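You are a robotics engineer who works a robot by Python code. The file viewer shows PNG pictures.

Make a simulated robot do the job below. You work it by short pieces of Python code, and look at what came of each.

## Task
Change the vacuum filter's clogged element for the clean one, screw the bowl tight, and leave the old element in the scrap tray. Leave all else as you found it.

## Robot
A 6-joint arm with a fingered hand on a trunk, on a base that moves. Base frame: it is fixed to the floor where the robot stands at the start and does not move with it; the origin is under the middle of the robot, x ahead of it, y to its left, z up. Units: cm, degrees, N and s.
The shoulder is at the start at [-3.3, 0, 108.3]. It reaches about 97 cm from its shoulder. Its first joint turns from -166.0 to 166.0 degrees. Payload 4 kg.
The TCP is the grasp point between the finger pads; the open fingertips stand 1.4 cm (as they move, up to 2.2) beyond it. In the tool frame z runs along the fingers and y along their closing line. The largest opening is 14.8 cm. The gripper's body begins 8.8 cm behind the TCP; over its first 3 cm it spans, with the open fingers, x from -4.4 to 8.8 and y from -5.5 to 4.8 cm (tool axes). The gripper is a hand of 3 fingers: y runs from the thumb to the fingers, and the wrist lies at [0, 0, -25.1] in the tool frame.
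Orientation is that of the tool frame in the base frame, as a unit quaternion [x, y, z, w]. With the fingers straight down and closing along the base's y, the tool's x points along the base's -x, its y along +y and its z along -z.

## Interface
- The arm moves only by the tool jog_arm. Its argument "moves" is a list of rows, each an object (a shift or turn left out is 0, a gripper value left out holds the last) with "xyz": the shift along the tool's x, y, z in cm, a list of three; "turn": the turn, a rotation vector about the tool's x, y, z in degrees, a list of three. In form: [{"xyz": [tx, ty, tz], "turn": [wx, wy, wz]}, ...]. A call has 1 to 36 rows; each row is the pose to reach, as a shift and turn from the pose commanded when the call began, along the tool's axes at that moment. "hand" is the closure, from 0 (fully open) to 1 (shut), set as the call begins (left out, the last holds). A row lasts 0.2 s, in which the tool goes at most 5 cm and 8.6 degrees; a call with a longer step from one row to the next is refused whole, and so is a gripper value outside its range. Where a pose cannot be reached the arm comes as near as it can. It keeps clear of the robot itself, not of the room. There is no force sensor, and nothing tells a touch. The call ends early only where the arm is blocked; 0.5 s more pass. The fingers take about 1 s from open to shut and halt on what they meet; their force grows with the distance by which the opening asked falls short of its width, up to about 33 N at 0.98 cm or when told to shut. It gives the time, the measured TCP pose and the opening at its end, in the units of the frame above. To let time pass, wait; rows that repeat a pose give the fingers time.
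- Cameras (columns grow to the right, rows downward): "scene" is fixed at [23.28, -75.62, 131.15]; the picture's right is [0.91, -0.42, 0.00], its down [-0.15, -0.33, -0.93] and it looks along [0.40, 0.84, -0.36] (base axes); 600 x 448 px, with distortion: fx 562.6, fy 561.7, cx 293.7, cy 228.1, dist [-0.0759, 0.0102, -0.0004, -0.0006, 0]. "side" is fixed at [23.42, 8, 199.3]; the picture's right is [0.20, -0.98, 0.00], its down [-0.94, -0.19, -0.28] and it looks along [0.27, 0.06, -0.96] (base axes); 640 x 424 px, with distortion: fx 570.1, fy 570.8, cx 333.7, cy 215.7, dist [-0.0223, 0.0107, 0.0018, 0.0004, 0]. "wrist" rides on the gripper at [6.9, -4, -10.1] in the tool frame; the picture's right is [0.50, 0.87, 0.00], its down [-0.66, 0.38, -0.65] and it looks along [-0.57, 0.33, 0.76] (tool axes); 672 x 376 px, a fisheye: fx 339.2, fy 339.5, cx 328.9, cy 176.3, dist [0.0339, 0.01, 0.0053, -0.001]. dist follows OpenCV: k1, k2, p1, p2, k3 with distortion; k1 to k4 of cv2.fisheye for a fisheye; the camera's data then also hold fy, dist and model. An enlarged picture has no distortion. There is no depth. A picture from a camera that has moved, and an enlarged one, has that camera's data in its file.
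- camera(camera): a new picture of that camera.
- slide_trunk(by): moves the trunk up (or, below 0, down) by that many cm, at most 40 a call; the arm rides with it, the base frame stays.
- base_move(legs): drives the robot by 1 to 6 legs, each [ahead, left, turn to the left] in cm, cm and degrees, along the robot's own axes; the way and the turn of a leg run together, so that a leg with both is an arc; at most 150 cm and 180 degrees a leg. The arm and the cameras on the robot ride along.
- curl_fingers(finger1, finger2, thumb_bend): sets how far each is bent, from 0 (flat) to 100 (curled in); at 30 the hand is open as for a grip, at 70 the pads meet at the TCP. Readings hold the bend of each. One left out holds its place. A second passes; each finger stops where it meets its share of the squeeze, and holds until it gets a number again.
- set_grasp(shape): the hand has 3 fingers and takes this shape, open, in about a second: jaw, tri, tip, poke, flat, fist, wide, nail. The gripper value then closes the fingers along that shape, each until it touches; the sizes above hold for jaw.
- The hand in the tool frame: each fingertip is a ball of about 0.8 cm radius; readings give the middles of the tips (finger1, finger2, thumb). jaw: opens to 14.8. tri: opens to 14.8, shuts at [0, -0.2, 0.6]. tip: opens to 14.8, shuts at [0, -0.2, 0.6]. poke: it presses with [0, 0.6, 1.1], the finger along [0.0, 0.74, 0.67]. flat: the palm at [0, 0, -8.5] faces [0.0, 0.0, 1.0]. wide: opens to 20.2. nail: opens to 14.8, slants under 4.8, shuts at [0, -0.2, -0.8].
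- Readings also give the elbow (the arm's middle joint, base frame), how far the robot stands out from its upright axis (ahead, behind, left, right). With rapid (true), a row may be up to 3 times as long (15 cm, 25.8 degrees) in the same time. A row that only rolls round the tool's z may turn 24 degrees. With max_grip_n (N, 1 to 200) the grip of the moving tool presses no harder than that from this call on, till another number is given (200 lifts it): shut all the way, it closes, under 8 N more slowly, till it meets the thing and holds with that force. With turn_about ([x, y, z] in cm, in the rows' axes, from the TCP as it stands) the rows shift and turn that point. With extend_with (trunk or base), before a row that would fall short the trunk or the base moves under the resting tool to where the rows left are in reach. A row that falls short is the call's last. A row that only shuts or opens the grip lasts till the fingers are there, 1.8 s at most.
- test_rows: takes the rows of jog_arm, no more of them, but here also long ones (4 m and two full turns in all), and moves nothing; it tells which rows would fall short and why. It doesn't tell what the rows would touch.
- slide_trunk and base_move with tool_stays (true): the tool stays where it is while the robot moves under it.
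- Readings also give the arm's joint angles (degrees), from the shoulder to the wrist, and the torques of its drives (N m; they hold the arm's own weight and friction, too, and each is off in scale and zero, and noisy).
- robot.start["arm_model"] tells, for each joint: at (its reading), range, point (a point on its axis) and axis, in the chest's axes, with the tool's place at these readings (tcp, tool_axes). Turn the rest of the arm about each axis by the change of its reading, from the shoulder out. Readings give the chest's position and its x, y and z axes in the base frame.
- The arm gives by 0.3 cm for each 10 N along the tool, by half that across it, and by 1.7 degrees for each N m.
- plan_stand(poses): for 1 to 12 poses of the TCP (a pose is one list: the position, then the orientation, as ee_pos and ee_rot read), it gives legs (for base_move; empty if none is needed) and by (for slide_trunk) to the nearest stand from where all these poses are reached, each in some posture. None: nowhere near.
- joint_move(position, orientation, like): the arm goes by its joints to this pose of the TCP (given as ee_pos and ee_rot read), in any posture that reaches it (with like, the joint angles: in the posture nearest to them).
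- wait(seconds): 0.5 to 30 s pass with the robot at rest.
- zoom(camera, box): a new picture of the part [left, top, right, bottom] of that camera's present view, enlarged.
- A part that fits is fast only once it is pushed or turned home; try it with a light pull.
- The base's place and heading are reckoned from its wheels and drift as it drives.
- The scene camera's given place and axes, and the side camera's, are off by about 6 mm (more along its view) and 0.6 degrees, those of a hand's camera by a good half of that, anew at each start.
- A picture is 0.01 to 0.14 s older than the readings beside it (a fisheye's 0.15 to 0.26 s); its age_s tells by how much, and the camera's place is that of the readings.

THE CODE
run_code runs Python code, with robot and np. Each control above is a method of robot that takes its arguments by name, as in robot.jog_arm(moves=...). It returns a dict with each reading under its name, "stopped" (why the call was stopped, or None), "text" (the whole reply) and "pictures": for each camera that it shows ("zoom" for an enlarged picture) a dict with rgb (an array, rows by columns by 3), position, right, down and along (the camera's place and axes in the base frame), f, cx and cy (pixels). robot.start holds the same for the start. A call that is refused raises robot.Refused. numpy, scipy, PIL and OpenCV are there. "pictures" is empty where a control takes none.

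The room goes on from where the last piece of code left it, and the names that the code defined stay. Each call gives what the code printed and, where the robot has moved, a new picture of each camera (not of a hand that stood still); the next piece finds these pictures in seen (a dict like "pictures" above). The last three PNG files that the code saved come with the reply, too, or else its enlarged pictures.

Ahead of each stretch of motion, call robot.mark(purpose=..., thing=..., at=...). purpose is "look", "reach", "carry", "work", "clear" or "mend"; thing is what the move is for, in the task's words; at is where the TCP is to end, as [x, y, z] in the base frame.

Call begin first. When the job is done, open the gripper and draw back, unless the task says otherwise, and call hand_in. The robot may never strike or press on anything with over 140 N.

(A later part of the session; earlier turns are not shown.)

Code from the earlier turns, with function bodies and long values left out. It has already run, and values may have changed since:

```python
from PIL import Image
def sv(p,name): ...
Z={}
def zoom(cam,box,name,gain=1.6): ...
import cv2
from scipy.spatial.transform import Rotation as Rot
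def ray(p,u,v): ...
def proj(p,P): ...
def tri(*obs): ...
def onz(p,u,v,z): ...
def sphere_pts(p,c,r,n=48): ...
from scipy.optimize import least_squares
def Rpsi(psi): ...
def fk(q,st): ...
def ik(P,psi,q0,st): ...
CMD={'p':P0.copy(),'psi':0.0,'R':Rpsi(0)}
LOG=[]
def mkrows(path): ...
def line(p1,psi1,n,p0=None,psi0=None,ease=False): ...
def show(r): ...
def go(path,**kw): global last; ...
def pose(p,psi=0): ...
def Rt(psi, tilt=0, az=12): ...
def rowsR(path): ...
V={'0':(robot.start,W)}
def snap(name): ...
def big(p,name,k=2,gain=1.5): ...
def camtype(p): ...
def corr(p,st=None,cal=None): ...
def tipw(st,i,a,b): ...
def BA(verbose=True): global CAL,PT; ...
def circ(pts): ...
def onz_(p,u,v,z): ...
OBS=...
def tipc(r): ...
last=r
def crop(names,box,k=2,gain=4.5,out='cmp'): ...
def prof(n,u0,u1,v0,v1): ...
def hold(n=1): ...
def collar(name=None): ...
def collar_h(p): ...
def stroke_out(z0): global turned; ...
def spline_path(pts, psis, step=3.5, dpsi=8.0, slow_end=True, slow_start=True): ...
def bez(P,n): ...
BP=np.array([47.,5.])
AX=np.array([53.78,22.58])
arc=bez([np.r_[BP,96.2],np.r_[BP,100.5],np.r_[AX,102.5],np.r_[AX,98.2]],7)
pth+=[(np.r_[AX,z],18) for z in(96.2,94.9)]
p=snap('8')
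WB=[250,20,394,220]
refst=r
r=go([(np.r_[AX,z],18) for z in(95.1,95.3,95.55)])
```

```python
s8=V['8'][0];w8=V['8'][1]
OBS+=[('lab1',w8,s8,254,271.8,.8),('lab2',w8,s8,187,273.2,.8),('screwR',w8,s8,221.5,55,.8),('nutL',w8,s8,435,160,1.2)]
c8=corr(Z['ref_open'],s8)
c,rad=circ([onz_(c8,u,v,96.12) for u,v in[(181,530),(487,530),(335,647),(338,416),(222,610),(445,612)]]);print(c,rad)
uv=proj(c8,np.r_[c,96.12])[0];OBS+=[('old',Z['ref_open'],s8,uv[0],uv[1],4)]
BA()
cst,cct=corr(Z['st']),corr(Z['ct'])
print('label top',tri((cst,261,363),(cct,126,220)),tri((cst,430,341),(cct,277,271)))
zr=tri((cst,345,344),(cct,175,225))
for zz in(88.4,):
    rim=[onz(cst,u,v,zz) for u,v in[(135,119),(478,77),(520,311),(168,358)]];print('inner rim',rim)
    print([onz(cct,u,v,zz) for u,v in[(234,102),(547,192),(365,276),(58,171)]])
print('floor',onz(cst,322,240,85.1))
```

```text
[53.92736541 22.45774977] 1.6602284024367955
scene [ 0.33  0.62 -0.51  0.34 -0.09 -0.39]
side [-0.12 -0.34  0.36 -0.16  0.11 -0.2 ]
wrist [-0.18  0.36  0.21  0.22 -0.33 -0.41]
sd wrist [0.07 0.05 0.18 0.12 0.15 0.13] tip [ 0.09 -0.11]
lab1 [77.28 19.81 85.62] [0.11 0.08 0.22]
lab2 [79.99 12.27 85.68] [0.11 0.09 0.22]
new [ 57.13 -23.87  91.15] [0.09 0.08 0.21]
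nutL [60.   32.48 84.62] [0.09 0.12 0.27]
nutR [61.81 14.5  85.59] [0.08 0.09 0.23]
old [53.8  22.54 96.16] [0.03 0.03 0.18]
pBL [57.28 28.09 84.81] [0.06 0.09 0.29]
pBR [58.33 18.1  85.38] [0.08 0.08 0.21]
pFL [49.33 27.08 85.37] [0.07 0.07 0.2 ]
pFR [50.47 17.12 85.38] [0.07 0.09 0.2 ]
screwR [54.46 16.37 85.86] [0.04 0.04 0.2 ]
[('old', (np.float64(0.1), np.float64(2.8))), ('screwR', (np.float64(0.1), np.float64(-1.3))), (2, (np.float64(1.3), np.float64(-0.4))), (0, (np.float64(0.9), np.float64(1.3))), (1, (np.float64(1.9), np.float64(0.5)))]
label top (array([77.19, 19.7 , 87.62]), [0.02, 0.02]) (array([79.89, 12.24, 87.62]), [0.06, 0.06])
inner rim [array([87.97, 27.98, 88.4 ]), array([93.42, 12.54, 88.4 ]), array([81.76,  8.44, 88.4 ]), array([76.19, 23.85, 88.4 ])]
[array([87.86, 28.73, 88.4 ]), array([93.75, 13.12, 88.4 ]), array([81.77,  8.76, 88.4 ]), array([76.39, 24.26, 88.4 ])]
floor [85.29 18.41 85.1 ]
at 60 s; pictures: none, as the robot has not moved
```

```python
TC=np.array([84.9,18.4]);U=np.array([.943,.334]);AZ=15
def handpts(P,R,op=0.0):
    out=[]
    for a in(30,150,270):
        e=np.array([np.cos(np.radians(a)),np.sin(np.radians(a)),0])
        js=[(2.6+op,.5,1.05),(4.2+op*.85,-1.4,1.05),(5.6+op*.6,-4.4,1.25),(4.3,-9,1.2)]
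        for (r0,z0,s0_),(r1,z1,s1_) in zip(js,js[1:]):
            for t in np.linspace(0,1,5): out.append(np.r_[P+R.apply(e*(r0+(r1-r0)*t)+[0,0,z0+(z1-z0)*t]),s0_+(s1_-s0_)*t])
    return np.array(out)
def clear_rim(P,R,op):
    h=handpts(np.array(P),R,op);s=(h[:,:2]-TC)@U
    d=np.hypot(np.maximum(0,np.abs(s+6.55)-.4),np.maximum(0,h[:,2]-88.55))-h[:,3]
    return round(d.min(),2),round((h[:,2]-h[:,3]).min()-85.1,2)
for t in(40,43,46,50):
  for s in(-2,-1.2,-.4):
    tr=np.radians(t);z=85.2+4.8*np.cos(tr)+1.7*np.sin(tr);P=np.r_[TC+U*s,z]
    txt=robot.test_rows(moves=rowsR([((60,20,102),Rt(60,10,AZ)),(P+[-1,0,5],Rt(135,t,AZ)),(P,Rt(135,t,AZ))]))['text'].split('\n')[0][:75]
    print(t,s,P.round(1),'foot',round(s+4.8*np.sin(tr)-1.7*np.cos(tr),1),clear_rim(P,Rt(135,t,AZ),1.5),txt)
```

```text
40 -2 [83.  17.7 90. ] foot -0.2 (np.float64(0.03), np.float64(2.12)) every row is in reach
40 -1.2 [83.8 18.  90. ] foot 0.6 (np.float64(0.48), np.float64(2.12)) would fall short: row 3 (row 3: the arm is stretched; short by 2.0 cm and 0
40 -0.4 [84.5 18.3 90. ] foot 1.4 (np.float64(0.94), np.float64(2.12)) would fall short: row 2, 3 (row 2: the arm is stretched; short by 1.0 cm an
43 -2 [83.  17.7 89.9] foot 0.0 (np.float64(-0.14), np.float64(1.96)) every row is in reach
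43 -1.2 [83.8 18.  89.9] foot 0.8 (np.float64(0.28), np.float64(1.96)) every row is in reach
43 -0.4 [84.5 18.3 89.9] foot 1.6 (np.float64(0.68), np.float64(1.96)) would fall short: row 3 (row 3: the arm is stretched; short by 0.9 cm and 0
46 -2 [83.  17.7 89.8] foot 0.3 (np.float64(-0.42), np.float64(1.79)) every row is in reach
46 -1.2 [83.8 18.  89.8] foot 1.1 (np.float64(-0.01), np.float64(1.79)) every row is in reach
46 -0.4 [84.5 18.3 89.8] foot 1.9 (np.float64(0.39), np.float64(1.79)) every row is in reach
50 -2 [83.  17.7 89.6] foot 0.6 (np.float64(-0.74), np.float64(1.55)) every row is in reach
50 -1.2 [83.8 18.  89.6] foot 1.4 (np.float64(-0.42), np.float64(1.55)) every row is in reach
50 -0.4 [84.5 18.3 89.6] foot 2.2 (np.float64(-0.07), np.float64(1.55)) every row is in reach
at 60 s; pictures: scene, wrist, side
```

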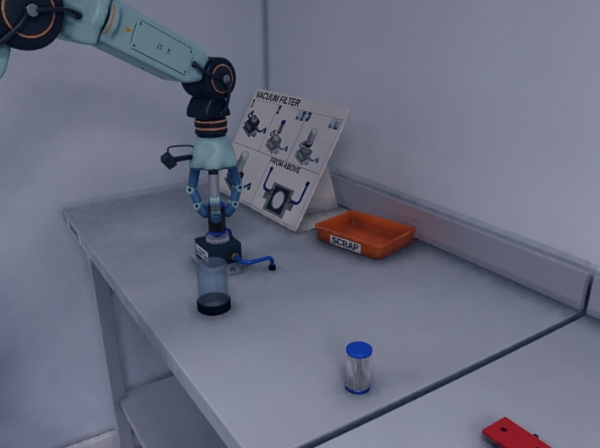

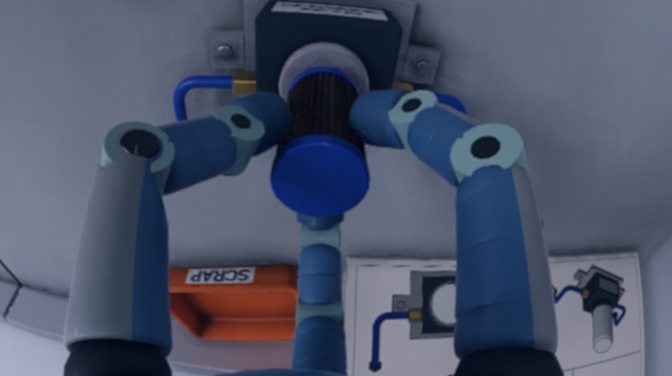

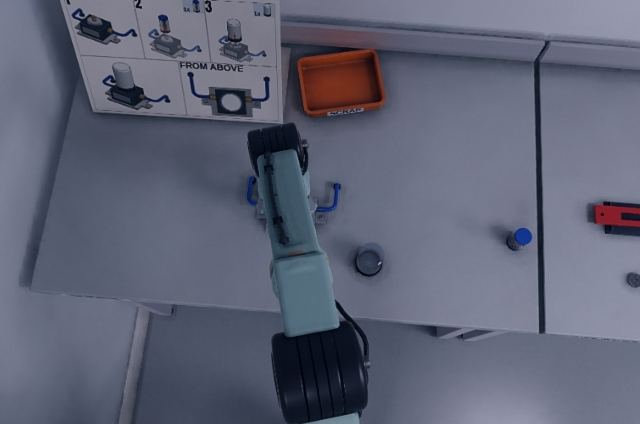

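```python
def go2(path,**kw):
    # path: (p, psi, tilt)
    global last
    r=robot.jog_arm(moves=rowsR([(p,Rt(a,t,AZ)) for p,a,t in path]),**kw);last=r;LOG.append(r)
    if r['stopped'] is None:
        p,a,t=path[-1];CMD['p']=np.array(p,float);CMD['psi']=float(a);CMD['R']=Rt(a,t,AZ)
    else: print(r['text'])
    show(r);return r
def check(path):
    Rs=[CMD['R']]+[Rt(a,t,AZ) for p,a,t in path];Ps=[CMD['p']]+[np.array(p) for p,a,t in path]
    print('max step',max(np.linalg.norm(a-b) for a,b in zip(Ps,Ps[1:])).round(2),max(np.degrees((a.inv()*b).magnitude()) for a,b in zip(Rs,Rs[1:])).round(2),len(path))
    txt=robot.test_rows(moves=rowsR([(p,Rt(a,t,AZ)) for p,a,t in path]))['text'];print(txt[:300]);return txt.startswith('every')
PTRAY=np.r_[TC+U*-.4,90.0]
pth=[(np.r_[AX,z],18,0) for z in(96.6,98.2)]
n=16;Pe=PTRAY+[-.2,0,1.4]
arc=bez([np.r_[AX,98.2],np.r_[AX,101.5],[76,17.5,100.5],[83.3,18,97.5],Pe],n)
for k,p in enumerate(arc):
    s=(k+1)/n;pth.append((p,18+117*s,46*min(1,s*1.2)))
for p,a,t in pth:
    foot=p+Rt(a,t,AZ).apply([0,0,4.8]);print(p.round(1),round(a),round(t),'foot s,z',round((foot[:2]-TC)@U,1),round(foot[2]-1.7*np.sin(np.radians(t)),1),clear_rim(p,Rt(a,t,AZ),0))
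if check(pth):
    robot.mark(purpose='carry',thing='clogged element',at=[float(x) for x in PTRAY.round(1)])
    r=go2(pth)
    zoom('scene',[295,165,425,275],'t1',1.8);zoom('side',[270,35,410,150],'t2',1.8)
    zoom('scene',[190,195,250,250],'sp',2.5)
```

```text
[53.8 22.6 96.6] 18 0 foot s,z -28.0 91.8 (np.float64(18.26), np.float64(9.95))
[53.8 22.6 98.2] 18 0 foot s,z -28.0 93.4 (np.float64(19.09), np.float64(11.55))
[55.4 22.2 99.4] 25 3 foot s,z -26.3 94.5 (np.float64(18.94), np.float64(12.66))
[57.5 21.8 99.8] 33 7 foot s,z -24.2 94.8 (np.float64(17.86), np.float64(12.94))
[ 59.6  21.4 100. ] 40 10 foot s,z -22.0 95.0 (np.float64(16.69), np.float64(12.98))
[ 61.7  20.9 100.1] 47 14 foot s,z -19.9 95.0 (np.float64(15.54), np.float64(12.87))
[ 63.9  20.5 100. ] 55 17 foot s,z -17.7 94.9 (np.float64(14.43), np.float64(12.68))
[66.  20.1 99.9] 62 21 foot s,z -15.6 94.8 (np.float64(13.33), np.float64(12.4))
[68.1 19.8 99.7] 69 24 foot s,z -13.4 94.7 (np.float64(12.14), np.float64(12.06))
[70.3 19.4 99.5] 76 28 foot s,z -11.2 94.4 (np.float64(11.09), np.float64(11.67))
[72.4 19.1 99.1] 84 31 foot s,z -9.1 94.1 (np.float64(9.92), np.float64(11.21))
[74.5 18.8 98.7] 91 34 foot s,z -7.0 93.8 (np.float64(8.36), np.float64(10.69))
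[76.6 18.6 98.1] 98 38 foot s,z -4.9 93.3 (np.float64(6.99), np.float64(10.09))
[78.6 18.4 97.4] 106 41 foot s,z -2.8 92.6 (np.float64(5.93), np.float64(9.37))
[80.5 18.2 96.4] 113 45 foot s,z -0.8 91.8 (np.float64(5.1), np.float64(8.47))
[82.3 18.1 95.1] 120 46 foot s,z 0.9 90.6 (np.float64(4.42), np.float64(7.33))
[83.6 18.2 93.4] 128 46 foot s,z 2.2 88.9 (np.float64(3.62), np.float64(5.81))
[84.3 18.3 91.4] 135 46 foot s,z 2.9 86.8 (np.float64(2.27), np.float64(3.97))
max step 2.17 8.08 18
every row is in reach
fingertips at the last pose, as now bent (base frame): [[86.2, 18.7, 92.5], [84.5, 16.4, 90.1], [83.5, 19.9, 90.3]]
t 64.0 stop None pos [84.34, 18.18, 91.46] cmd [84.32 18.27 91.4 ] 135.0 roterr [ 0.24  0.07 -0.  ] w 2.75 bend [63.0, 63.0, 62.0]
   tips [[1.76, 1.19, 0.64], [-1.82, 1.05, 0.52], [0.03, -1.93, 0.5]] q [-11.0, 66.1, 0.0, 29.7, 4.0, 29.3, 52.4] tq [-1.59, -28.07, 0.69, -7.24, 0.14, -0.84, -0.08]
at 64 s; pictures: scene, wrist, side, t1.png, t2.png, sp.png
```

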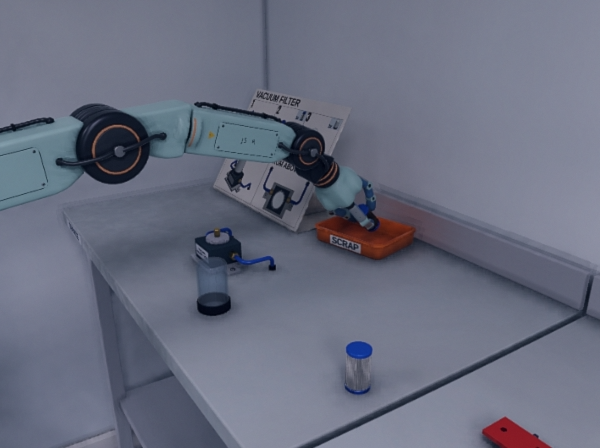

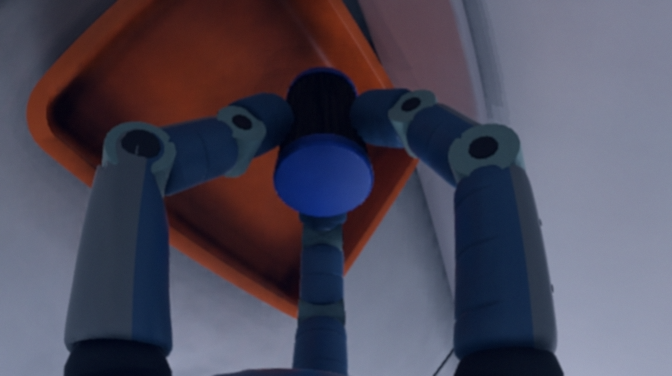

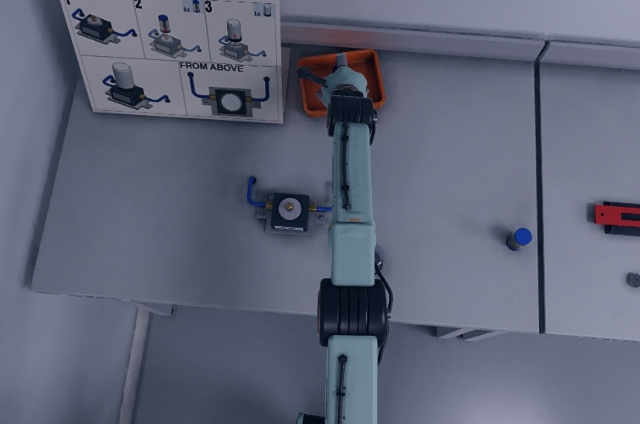

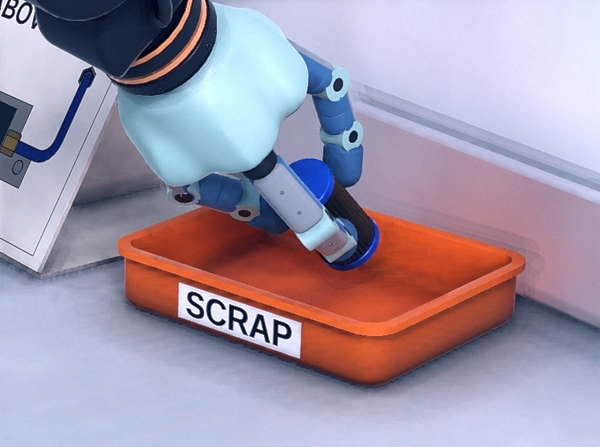

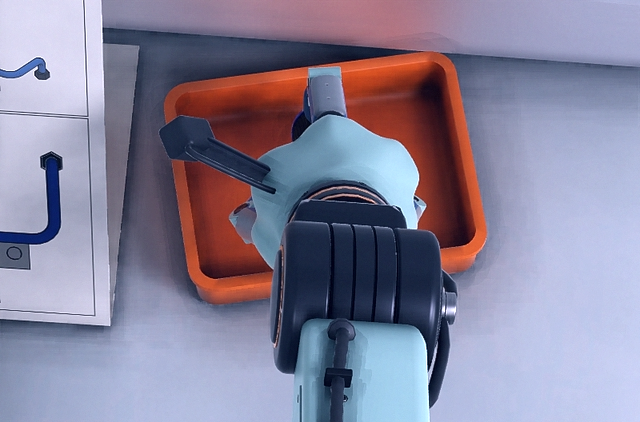

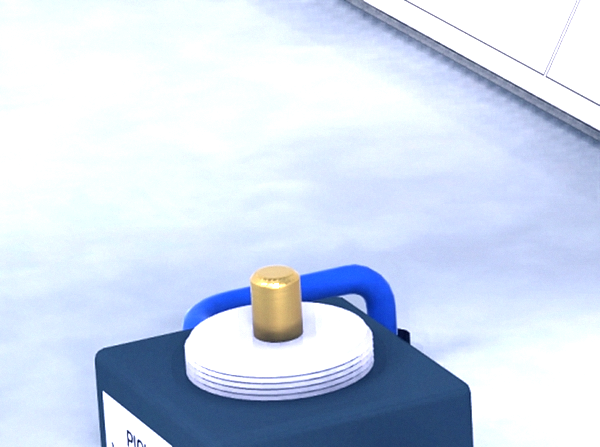

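```python
PT2=PTRAY+[0,0,-.1]
r=go2([(PTRAY+[-.05,0,.5],135,46),(PT2,135,46)])
zoom('scene',[295,165,425,275],'t1',1.8)
robot.mark(purpose='clear',thing='clogged element',at=[float(x) for x in PT2.round(1)])
r=go2([(PT2,135,46)]*2,hand=0.6)
zoom('scene',[295,165,425,275],'t3',1.8)
p=snap('9');big(p,'w9')
```

```text
t 64.8 stop None pos [84.61, 18.26, 89.73] cmd [84.52 18.27 89.9 ] 135.0 roterr [ 0.14  0.03 -0.05] w 2.75 bend [63.0, 63.0, 62.0]
   tips [[1.76, 1.19, 0.64], [-1.82, 1.05, 0.52], [0.03, -1.93, 0.5]] q [-10.9, 68.8, 0.0, 26.6, 4.1, 29.6, 52.1] tq [-2.24, -27.79, 0.52, -7.13, 0.07, -0.94, -0.04]
t 66.2 stop None pos [84.62, 18.27, 89.76] cmd [84.52 18.27 89.9 ] 135.0 roterr [ 0.29  0.07 -0.1 ] w 6.14 bend [54.0, 54.0, 53.0]
   tips [[3.27, 1.91, 0.5], [-3.34, 1.89, 0.6], [-0.04, -3.82, 0.52]] q [-10.9, 68.8, 0.0, 26.6, 4.1, 29.5, 52.1] tq [-1.75, -27.44, 0.57, -6.91, 0.16, -0.78, 0.0]
at 66 s; pictures: scene, wrist, side, t1.png, t3.png, w9.png
```

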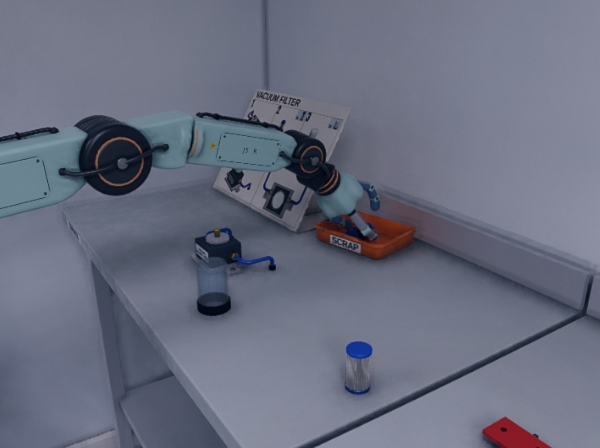

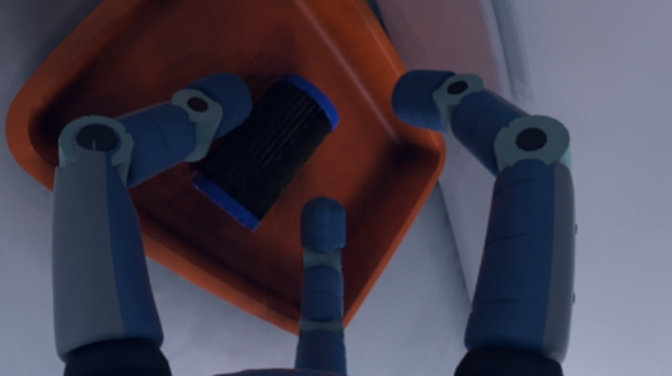

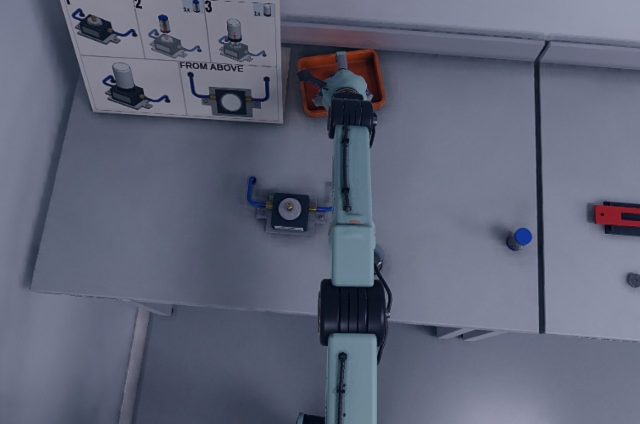

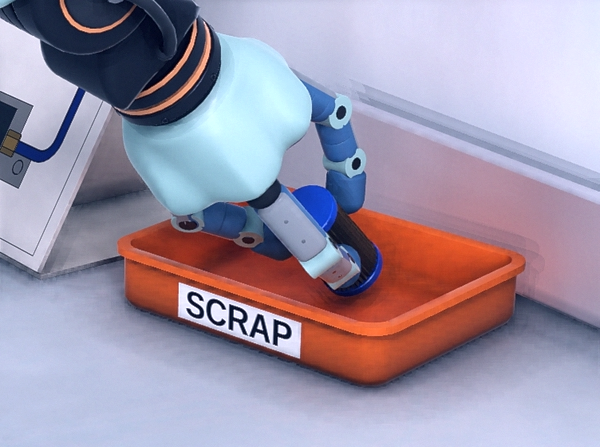

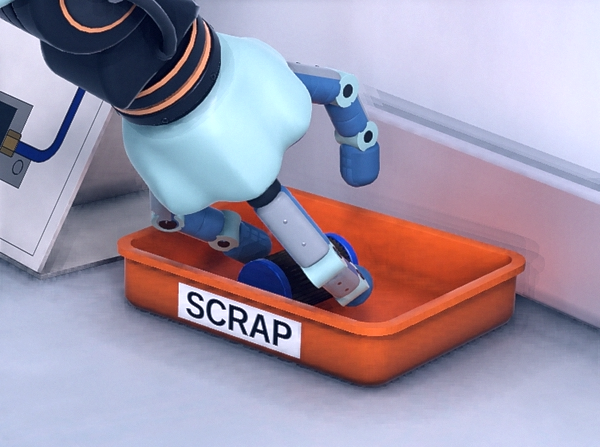

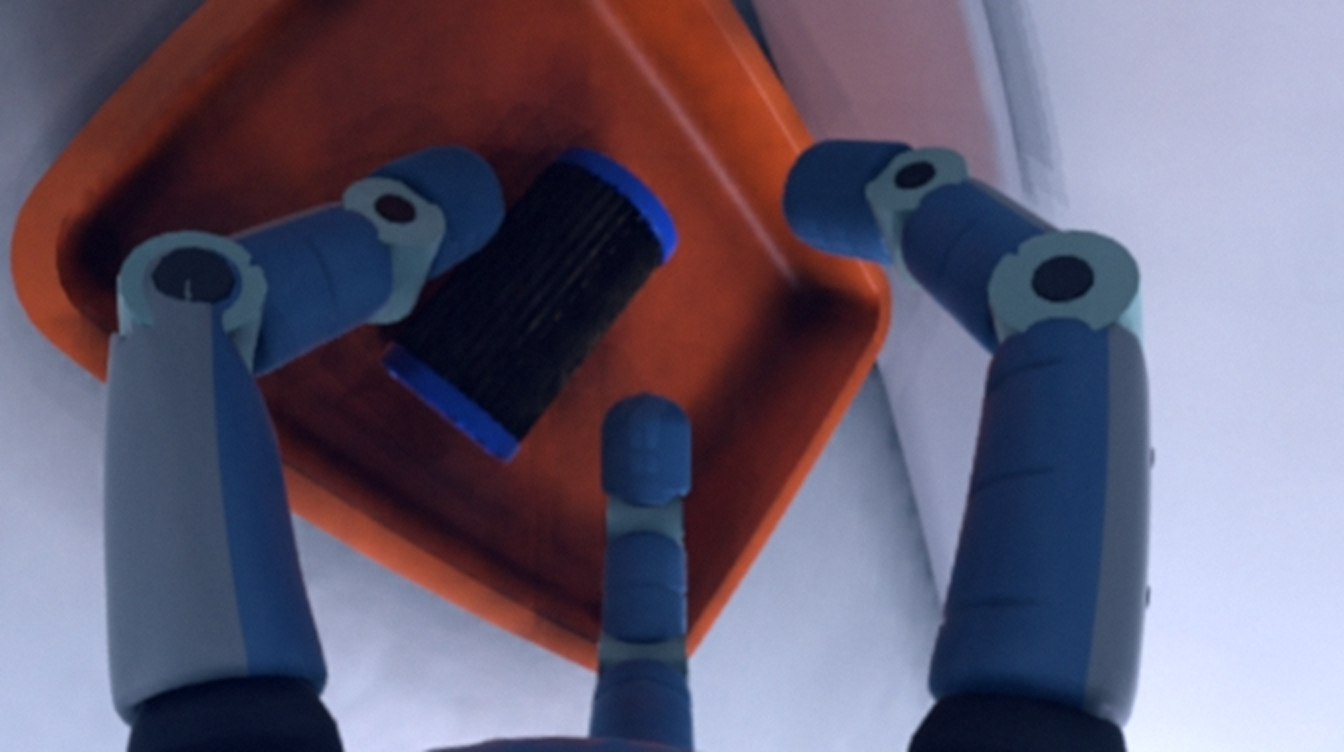

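```python
NE=PT['new'][:2].copy()
pth=[(PT2+[-.3,-.1,1.6],135,46),(PT2+[-1.0,-.3,4.2],135,46)]
n=14
arc=bez([PT2+[-1.0,-.3,4.2],[80,15,101],[62,-12,101],np.r_[NE,101],np.r_[NE,94.0]],n)
for k,p in enumerate(arc):
    s=(k+1)/n;pth.append((p,135-70*s,46*max(0,1-s*1.12)))
pth+=[(np.r_[NE,z],65,0) for z in(91.5,89.85)]
for p,a,t in pth: print(p.round(1),round(a),round(t),clear_rim(p,Rt(a,t,AZ),1.5))
if check(pth):
    robot.mark(purpose='clear',thing='scrap tray',at=[float(x) for x in pth[1][0].round(1)])
    robot.mark(purpose='reach',thing='clean element',at=[57.1,-23.9,89.85])
    r=go2(pth)
    p=snap('10')
    zoom('wrist',WB,'n_open',1.6);zoom('scene',[310,310,410,405],'n1',1.6);zoom('side',[280,35,400,125],'t2',1.6)
```

```text
[84.2 18.2 91.5] 135 46 (np.float64(1.72), np.float64(3.53))
[83.5 18.  94.1] 135 46 (np.float64(3.7), np.float64(6.13))
[81.5 15.7 96.3] 130 42 (np.float64(4.87), np.float64(8.25))
[79.4 12.8 97.6] 125 39 (np.float64(6.16), np.float64(9.43))
[77.2  9.8 98.5] 120 35 (np.float64(8.26), np.float64(10.24))
[75.1  6.7 99.1] 115 31 (np.float64(10.86), np.float64(10.86))
[73.   3.5 99.5] 110 28 (np.float64(12.41), np.float64(11.37))
[70.9  0.4 99.8] 105 24 (np.float64(13.95), np.float64(11.79))
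[ 68.9  -2.9 100. ] 100 20 (np.float64(15.86), np.float64(12.13))
[ 66.9  -6.1 100.1] 95 17 (np.float64(18.04), np.float64(12.4))
[ 65.   -9.4 100.1] 90 13 (np.float64(20.41), np.float64(12.58))
[ 63.  -12.7  99.9] 85 9 (np.float64(22.91), np.float64(12.63))
[ 61.2 -16.   99.5] 80 6 (np.float64(25.47), np.float64(12.5))
[ 59.4 -19.3  98.8] 75 2 (np.float64(28.0), np.float64(12.01))
[ 57.8 -22.4  97.3] 70 0 (np.float64(30.05), np.float64(10.61))
[ 57.1 -23.9  94. ] 65 0 (np.float64(29.87), np.float64(7.35))
[ 57.1 -23.9  91.5] 65 0 (np.float64(29.23), np.float64(4.85))
[ 57.1 -23.9  89.8] 65 0 (np.float64(28.87), np.float64(3.2))
max step 3.81 6.21 18
every row is in reach
fingertips at the last pose, as now bent (base frame): [[57.5, -20.1, 89.2], [60.3, -26.1, 89.2], [53.8, -25.5, 89.3]]
t 70.3 stop None pos [57.17, -24.07, 89.79] cmd [ 57.13 -23.87  89.85] 65.0 roterr [ 0.    0.   -0.07] w 6.15 bend [54.0, 54.0, 53.0]
   tips [[3.27, 1.91, 0.5], [-3.34, 1.89, 0.6], [-0.04, -3.82, 0.52]] q [22.3, 45.5, 0.0, 62.7, 4.1, 63.2, -48.9] tq [0.66, -24.56, 0.37, -6.07, 0.06, -0.01, -0.02]
at 70 s; pictures: scene, wrist, side, n_open.png, n1.png, t2.png
```

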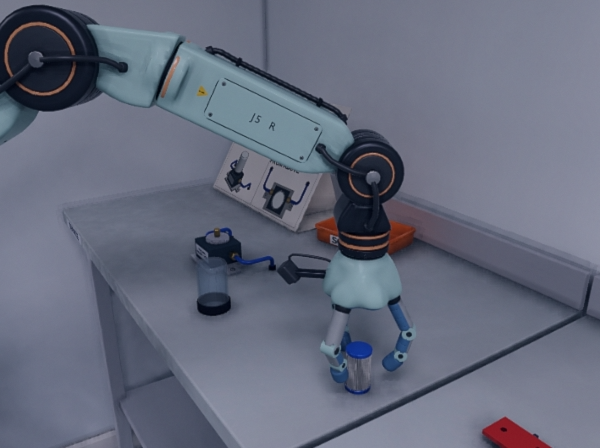

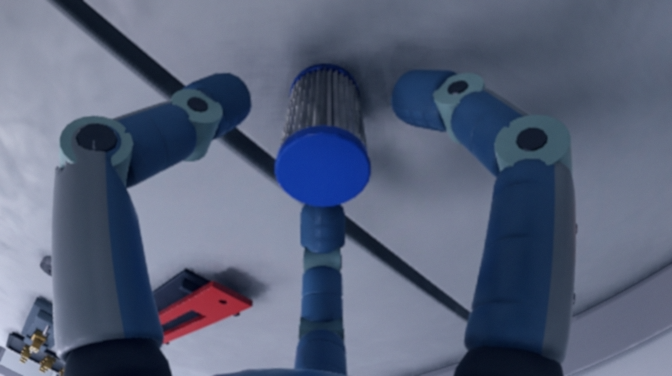

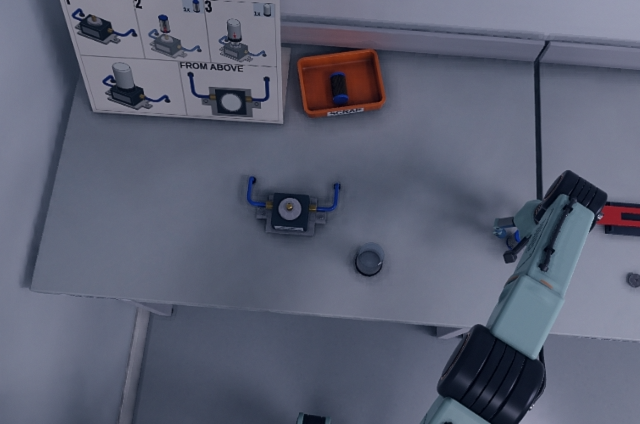

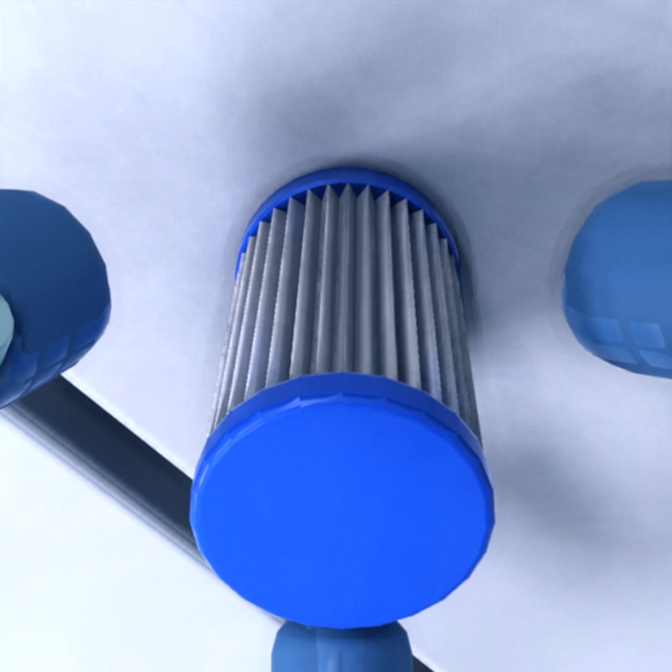

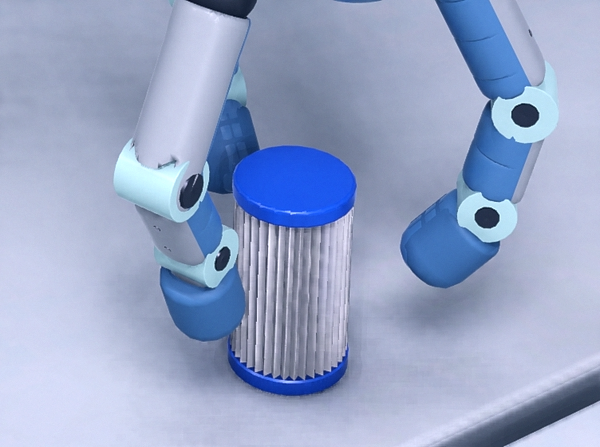

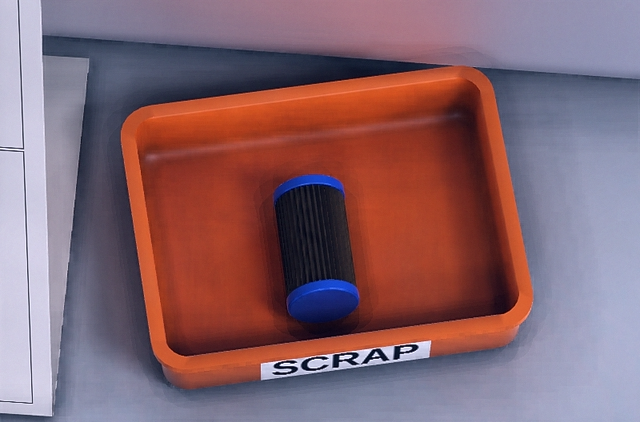

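```python
from scipy.spatial import ConvexHull
from scipy import ndimage as ndi
def toolcam(p,st):
    q=corr(p,st);R=Rot.from_quat(st['ee_rot']).inv();q=dict(q)
    q['position']=R.apply(q['position']-np.array(st['ee_pos']))
    for k in('right','down','along'): q[k]=R.apply(q[k])
    return q
def ring(c,ax,r,n=90):
    a=np.cross(ax,[0,1,0.01]);a/=np.linalg.norm(a);b=np.cross(ax,a);t=np.linspace(0,2*np.pi,n,endpoint=False)
    return c+r*(np.outer(np.cos(t),a)+np.outer(np.sin(t),b))
def hull_d(uv,pts):
    E=ConvexHull(uv).equations;return (pts@E[:,:2].T+E[:,2]).max(1)
def blue_edges(p):
    im=p['rgb'].astype(float);m=(im[...,2]>2.3*im[...,1]+6)&(im[...,2]>45)
    m=ndi.binary_opening(m,iterations=1);lab,n=ndi.label(m);sz=ndi.sum(m,lab,range(1,n+1));k=np.argmax(sz)+1
    top=ndi.binary_fill_holes(lab==k);c=max(cv2.findContours(top.astype('uint8'),cv2.RETR_EXTERNAL,cv2.CHAIN_APPROX_NONE)[0],key=len)[:,0].astype(float)
    v0=int(c[:,1].min());mb=m.copy();mb[v0-60:]=0;us=[u for u in range(mb.shape[1]) if mb[:,u].sum()>=4];us=us[8:-8]
    b=np.array([[u,np.argmax(mb[:,u])] for u in us],float)
    return c[::4],b[::2]
def fit_el(name,st,L=6.1,tilt=True):
    p=Z[name];q=toolcam(p,st);c,b=blue_edges(p)
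    def f(x):
        ax=np.array([x[3],x[4],1.]) if tilt else np.array([0,0,1.]);ax/=np.linalg.norm(ax);T=x[:3]
        h1=proj(q,np.r_[ring(T,ax,1.64),ring(T+ax*.06,ax,1.7),ring(T+ax*.5,ax,1.7)]);h2=proj(q,np.r_[ring(T+ax*L,ax,1.7),ring(T+ax*(L-.5),ax,1.7)])
        return np.r_[hull_d(h1,c),hull_d(h2,b),x[3:]*.1]
    s=least_squares(f,[0,0,-1.3,0,0],loss='soft_l1');x=s.x
    ax=np.array([x[3],x[4],1.]);ax/=np.linalg.norm(ax)
    print(name,'top',x[:3].round(3),'bottom',(x[:3]+ax*L).round(3),'rms',np.sqrt(np.mean(f(x)**2)).round(2),len(c),len(b));return x[:3],x[:3]+ax*L
s10=V['10'][0]
ro=fit_el('ref_open',s8);rg=fit_el('ref_grip',refst);no=fit_el('n_open',s10)
ro0=fit_el('ref_open',s8,tilt=False);rg0=fit_el('ref_grip',refst,tilt=False);no0=fit_el('n_open',s10,tilt=False)
```

```text
ref_open top [-0.261  0.041 -1.071] bottom [-2.950e-01  5.000e-03  5.029e+00] rms 2.3 204 98
ref_grip top [-0.409 -0.041 -1.249] bottom [-0.444 -0.1    4.85 ] rms 42.74 210 115
n_open top [-0.42   0.249 -0.655] bottom [-0.438  0.282  5.445] rms 5.55 245 97
ref_open top [-0.268  0.037 -1.068] bottom [-0.268  0.037  5.032] rms 2.47 204 98
ref_grip top [-0.409 -0.054 -1.257] bottom [-0.409 -0.054  4.843] rms 43.44 210 115
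n_open top [-0.434  0.26  -0.644] bottom [-0.434  0.26   5.456] rms 5.4 245 97
at 70 s; pictures: none, as the robot has not moved
```

```python
def blue_edges(p):
    im=cv2.GaussianBlur(p['rgb'].astype(float),(0,0),0.8);m=(im[...,2]>2.15*im[...,1]+4)&(im[...,2]>28)
    m=ndi.binary_opening(m,iterations=1);lab,n=ndi.label(m);sz=ndi.sum(m,lab,range(1,n+1));k=np.argmax(sz)+1
    top=ndi.binary_opening(ndi.binary_fill_holes(lab==k),iterations=6);c=max(cv2.findContours(top.astype('uint8'),cv2.RETR_EXTERNAL,cv2.CHAIN_APPROX_NONE)[0],key=len)[:,0].astype(float)
    v0=int(c[:,1].min());mb=m.copy();mb[v0-90:]=0;lab,n=ndi.label(mb);mb=lab==1+np.argmax(ndi.sum(mb,lab,range(1,n+1)))
    us=[u for u in range(mb.shape[1]) if mb[:,u].sum()>=4];us=us[8:-8]
    b=np.array([[u,np.argmax(mb[:,u])] for u in us],float)
    return c[::4],b[::2]
def viz(names):
    out=[]
    for n in names:
        im=np.clip(Z[n]['rgb']*1.8,0,255).astype('uint8').copy();c,b=blue_edges(Z[n])
        for u,v in np.r_[c,b]: cv2.circle(im,(int(u),int(v)),1,(255,0,0),-1)
        out.append(im[120:,130:550])
    Image.fromarray(np.hstack(out)).save('viz.png')
for n,pts in(('ref_grip',[(335,530),(335,410),(335,186),(150,380),(340,665),(500,350)]),('n_open',[(335,530),(335,385),(335,175),(335,650),(335,300)])):
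    print(n,[Z[n]['rgb'][v,u].tolist() for u,v in pts])
viz(['ref_open','ref_grip','n_open'])
ro=fit_el('ref_open',s8);rg=fit_el('ref_grip',refst);no=fit_el('n_open',s10)
```

```text
ref_grip [[14, 40, 113], [16, 47, 129], [23, 49, 129], [80, 107, 122], [26, 47, 80], [48, 81, 129]]
n_open [[19, 60, 164], [19, 42, 111], [16, 34, 82], [39, 70, 121], [36, 43, 58]]
ref_open top [-0.238  0.027 -1.097] bottom [-0.265  0.012  5.003] rms 1.55 203 94
ref_grip top [-0.379 -0.064 -1.284] bottom [-0.401 -0.073  4.816] rms 1.38 208 94
n_open top [-0.375  0.206 -0.719] bottom [-0.378  0.224  5.381] rms 1.76 198 96
at 70 s; pictures: viz.png
```

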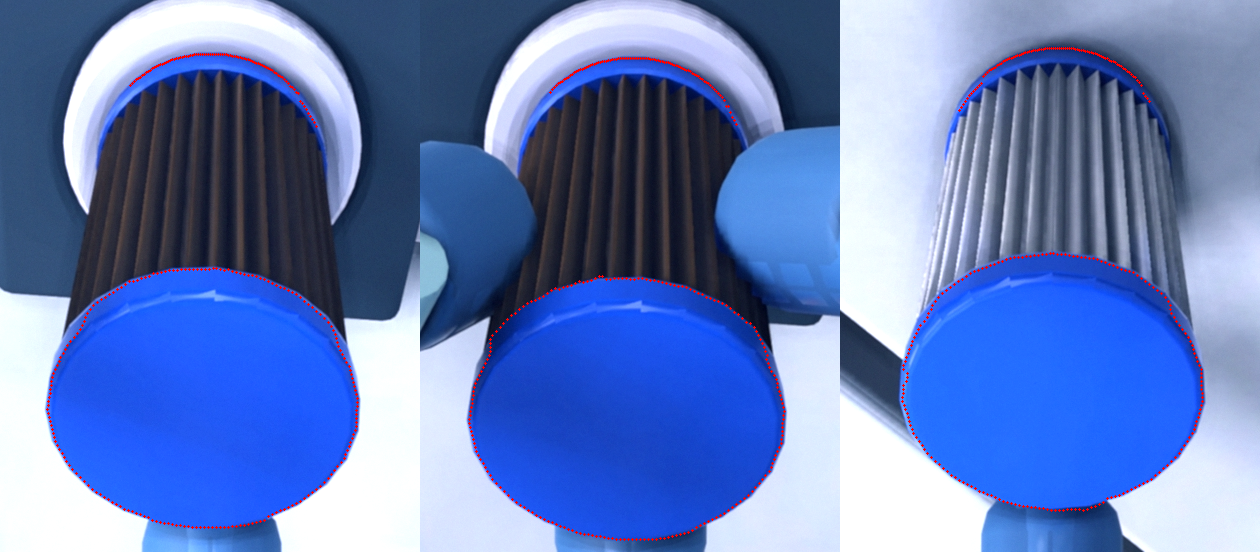

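```python
for n,s_ in(('ref_open',s8),('ref_grip',refst),('n_open',s10)):
    q=toolcam(Z[n],s_);print(n,q['position'].round(2),q['along'].round(4),q['right'].round(4),q['f'],q['cx'],q['cy'])
QW=toolcam(Z['ref_open'],s8)
def fit_el(name,L=6.1,R=1.66):
    p=Z[name];q=QW;c,b=blue_edges(p)
    def f(x):
        ax=np.array([x[3],x[4],1.]);ax/=np.linalg.norm(ax);T=x[:3]
        h1=proj(q,np.r_[ring(T,ax,R-.06),ring(T+ax*.06,ax,R),ring(T+ax*.5,ax,R)]);h2=proj(q,np.r_[ring(T+ax*L,ax,R),ring(T+ax*(L-.5),ax,R)])
        return np.r_[hull_d(h1,c),hull_d(h2,b),x[3:]*.1]
    s=least_squares(f,[0,0,-1.3,0,0],loss='soft_l1');x=s.x
    ax=np.array([x[3],x[4],1.]);ax/=np.linalg.norm(ax)
    print(name,'top',x[:3].round(3),'bottom',(x[:3]+ax*L).round(3),'rms',np.sqrt(np.mean(f(x)**2)).round(2));return x[:3],x[:3]+ax*L
ro=fit_el('ref_open');rg=fit_el('ref_grip');no=fit_el('n_open')
```

```text
ref_open [ 6.66 -3.62 -9.88] [-0.567   0.3285  0.7553] [0.5066 0.8622 0.0052] 1063.7 360.1 532.1
ref_grip [ 6.46 -3.68 -9.85] [-0.5674  0.3249  0.7567] [0.5016 0.865  0.0048] 1063.7 360.1 532.1
n_open [ 6.54 -3.56 -9.92] [-0.5667  0.3282  0.7558] [0.5045 0.8634 0.0033] 1063.7 360.1 532.1
ref_open top [-0.099 -0.047 -1.276] bottom [-0.165 -0.038  4.824] rms 1.41
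ref_grip top [-0.037 -0.031 -1.502] bottom [-0.11  -0.013  4.597] rms 1.26
n_open top [-0.121  0.075 -0.878] bottom [-0.174  0.104  5.221] rms 1.61
at 70 s; pictures: none, as the robot has not moved
```

```python
Pg=CMD['p']+CMD['R'].apply([-.05,.14,.35])
robot.mark(purpose='reach',thing='clean element',at=[float(x) for x in Pg.round(2)])
r=go([(Pg,65)]*2,hand=1.0,max_grip_n=16);tipc(r)
zoom('wrist',WB,'n_grip',1.6);ng=fit_el('n_grip')
```

```text
t 71.2 stop None pos [57.34, -23.89, 89.53] cmd [ 57.28 -23.86  89.5 ] 65.0 roterr [-0.16 -0.04  0.09] w 4.58 bend [59.0, 58.0, 58.0]
   tips [[2.52, 1.61, 0.54], [-2.59, 1.52, 0.48], [0.03, -3.01, 0.48]] q [22.1, 45.8, 0.0, 62.5, 4.1, 63.0, -48.7] tq [0.89, -24.17, 0.22, -6.17, 0.09, 0.07, -0.1]
   tip circle [-0.01 -0.01] 3.0 world [ 57.34 -23.9   88.93]
n_grip top [-0.062 -0.071 -1.375] bottom [-0.105 -0.053  4.725] rms 1.51
at 72 s; pictures: scene, wrist, side, n_grip.png
```

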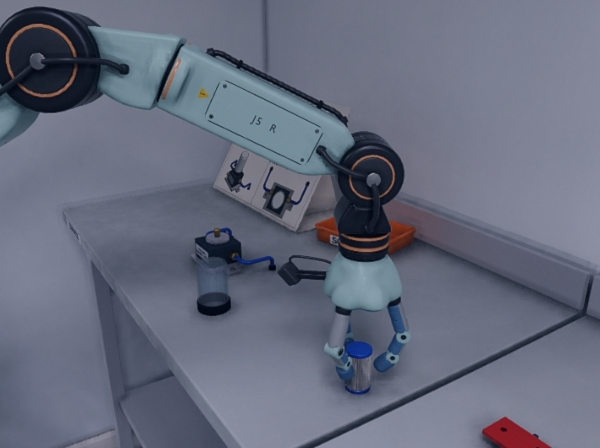

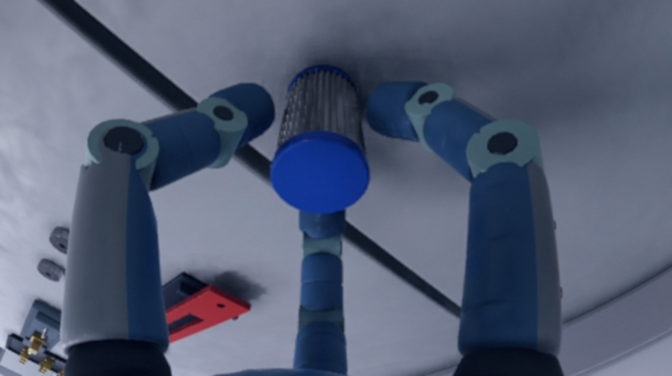

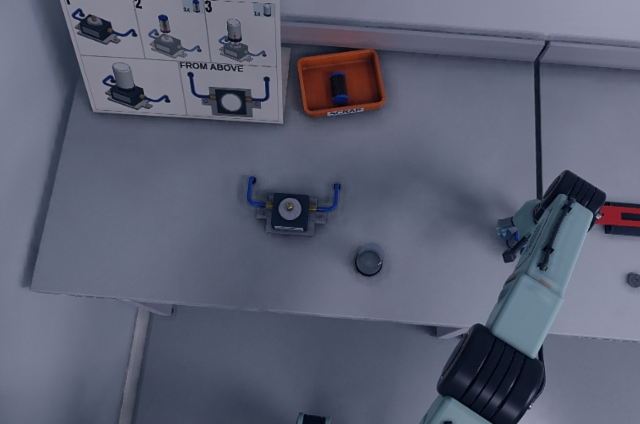

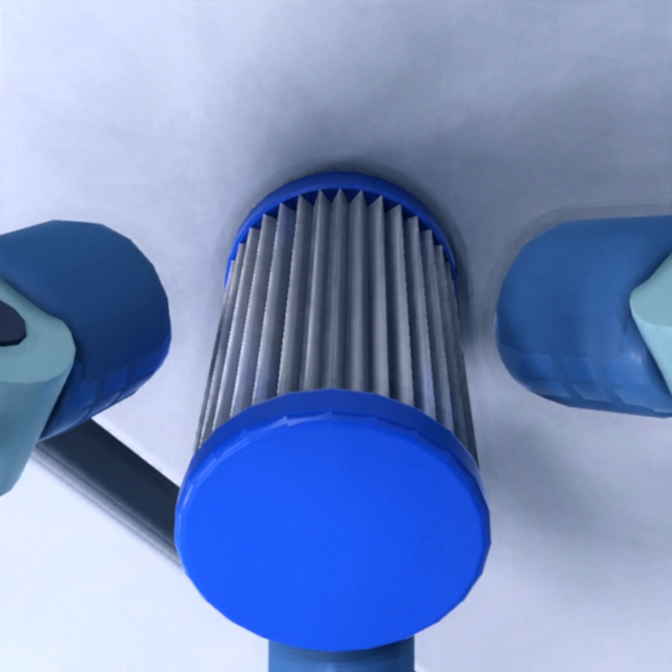

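```python
r=robot.wait(seconds=1.0);last=r;show(r);tipc(r)
zoom('wrist',WB,'n_grip',1.6);ng=fit_el('n_grip')
```

```text
t 72.6 stop None pos [57.32, -23.84, 89.43] cmd [ 57.28 -23.86  89.5 ] 65.0 roterr [-0.16 -0.04  0.09] w 2.85 bend [63.0, 63.0, 62.0]
   tips [[1.8, 1.07, 0.64], [-1.87, 1.0, 0.54], [0.08, -2.18, 0.56]] q [22.1, 45.8, 0.0, 62.5, 4.1, 62.9, -48.7] tq [0.71, -24.31, 0.55, -6.16, -0.02, 0.05, -0.14]
   tip circle [-0.01 -0.05] 2.13 world [ 57.28 -23.87  88.83]
n_grip top [-0.087 -0.158 -1.496] bottom [-1.470e-01 -3.000e-03  4.602e+00] rms 1.71
at 73 s; pictures: scene, wrist, side, n_grip.png
```

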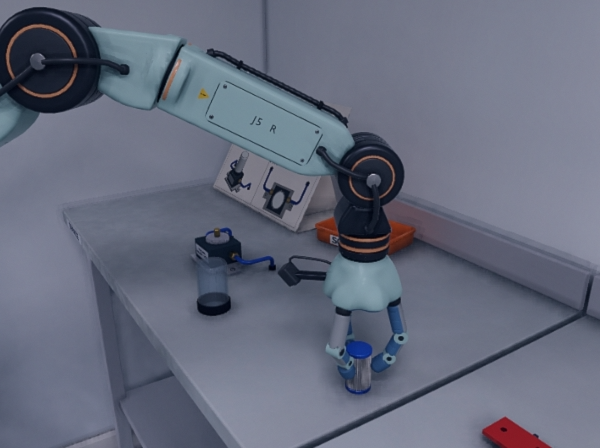

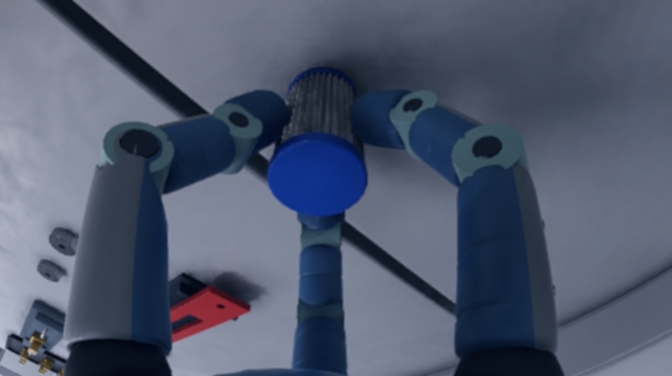

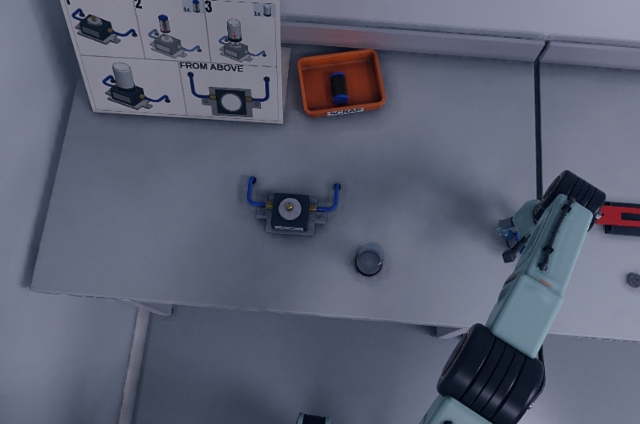

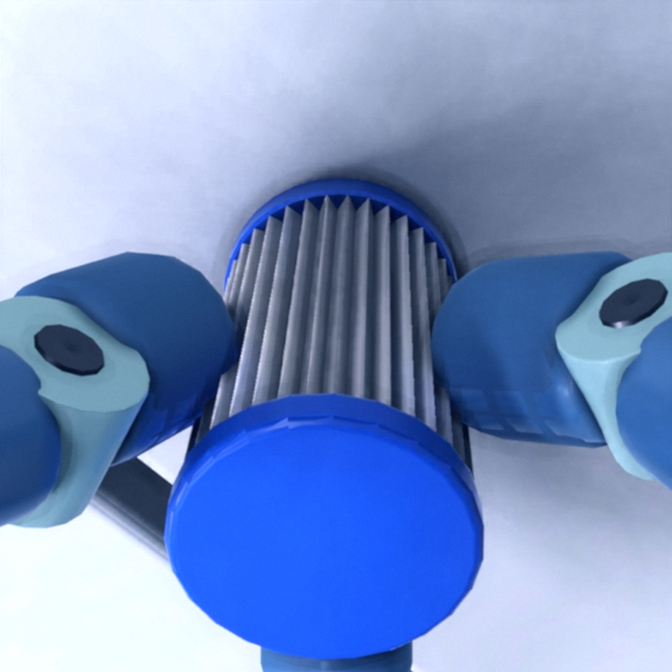

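```python
robot.mark(purpose='carry',thing='clean element',at=[53.78,22.58,94.8])
P0_=CMD['p'].copy();n=13
pth=[(P0_+[0,0,1.3],65)]
arc=bez([P0_+[0,0,1.3],P0_+[0,0,12],np.r_[AX+[1.5,-12],103],np.r_[AX,102.5],np.r_[AX,98.3]],n)
pth+=[(p,65-47*(k+1)/n) for k,p in enumerate(arc)]
pth+=[(np.r_[AX,97.0],18)]
print(np.array([p for p,_ in pth]).round(1))
r=go(pth);tipc(r)
zoom('wrist',WB,'n_above',1.6);na=fit_el('n_above');sa=r
zoom('scene',[190,195,250,250],'el2',2.2)
```

```text
[[ 5.730e+01 -2.390e+01  9.080e+01]
 [ 5.720e+01 -2.230e+01  9.430e+01]
 [ 5.700e+01 -1.900e+01  9.660e+01]
 [ 5.680e+01 -1.540e+01  9.810e+01]
 [ 5.650e+01 -1.160e+01  9.920e+01]
 [ 5.620e+01 -7.700e+00  1.000e+02]
 [ 5.600e+01 -3.800e+00  1.007e+02]
 [ 5.570e+01  1.000e-01  1.012e+02]
 [ 5.540e+01  4.100e+00  1.015e+02]
 [ 5.510e+01  8.000e+00  1.017e+02]
 [ 5.480e+01  1.200e+01  1.017e+02]
 [ 5.440e+01  1.590e+01  1.014e+02]
 [ 5.410e+01  1.980e+01  1.007e+02]
 [ 5.380e+01  2.260e+01  9.830e+01]
 [ 5.380e+01  2.260e+01  9.700e+01]]
t 76.1 stop None pos [53.86, 22.64, 96.88] cmd [53.78 22.58 97.  ] 18.0 roterr [-0.04 -0.23 -0.05] w 2.93 bend [63.0, 63.0, 62.0]
   tips [[1.71, 1.05, 0.55], [-1.81, 1.09, 0.56], [-0.03, -2.15, 0.52]] q [-22.7, 34.5, 0.0, 71.2, -4.1, 65.4, -48.0] tq [-1.59, -22.59, 0.19, -6.08, 0.13, 0.01, -0.16]
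   tip circle [-0.06 -0.06] 2.09 world [53.9  22.56 96.28]
n_above top [-0.114 -0.099 -1.508] bottom [-0.144 -0.058  4.592] rms 1.01
at 76 s; pictures: scene, wrist, side, n_above.png, el2.png
```

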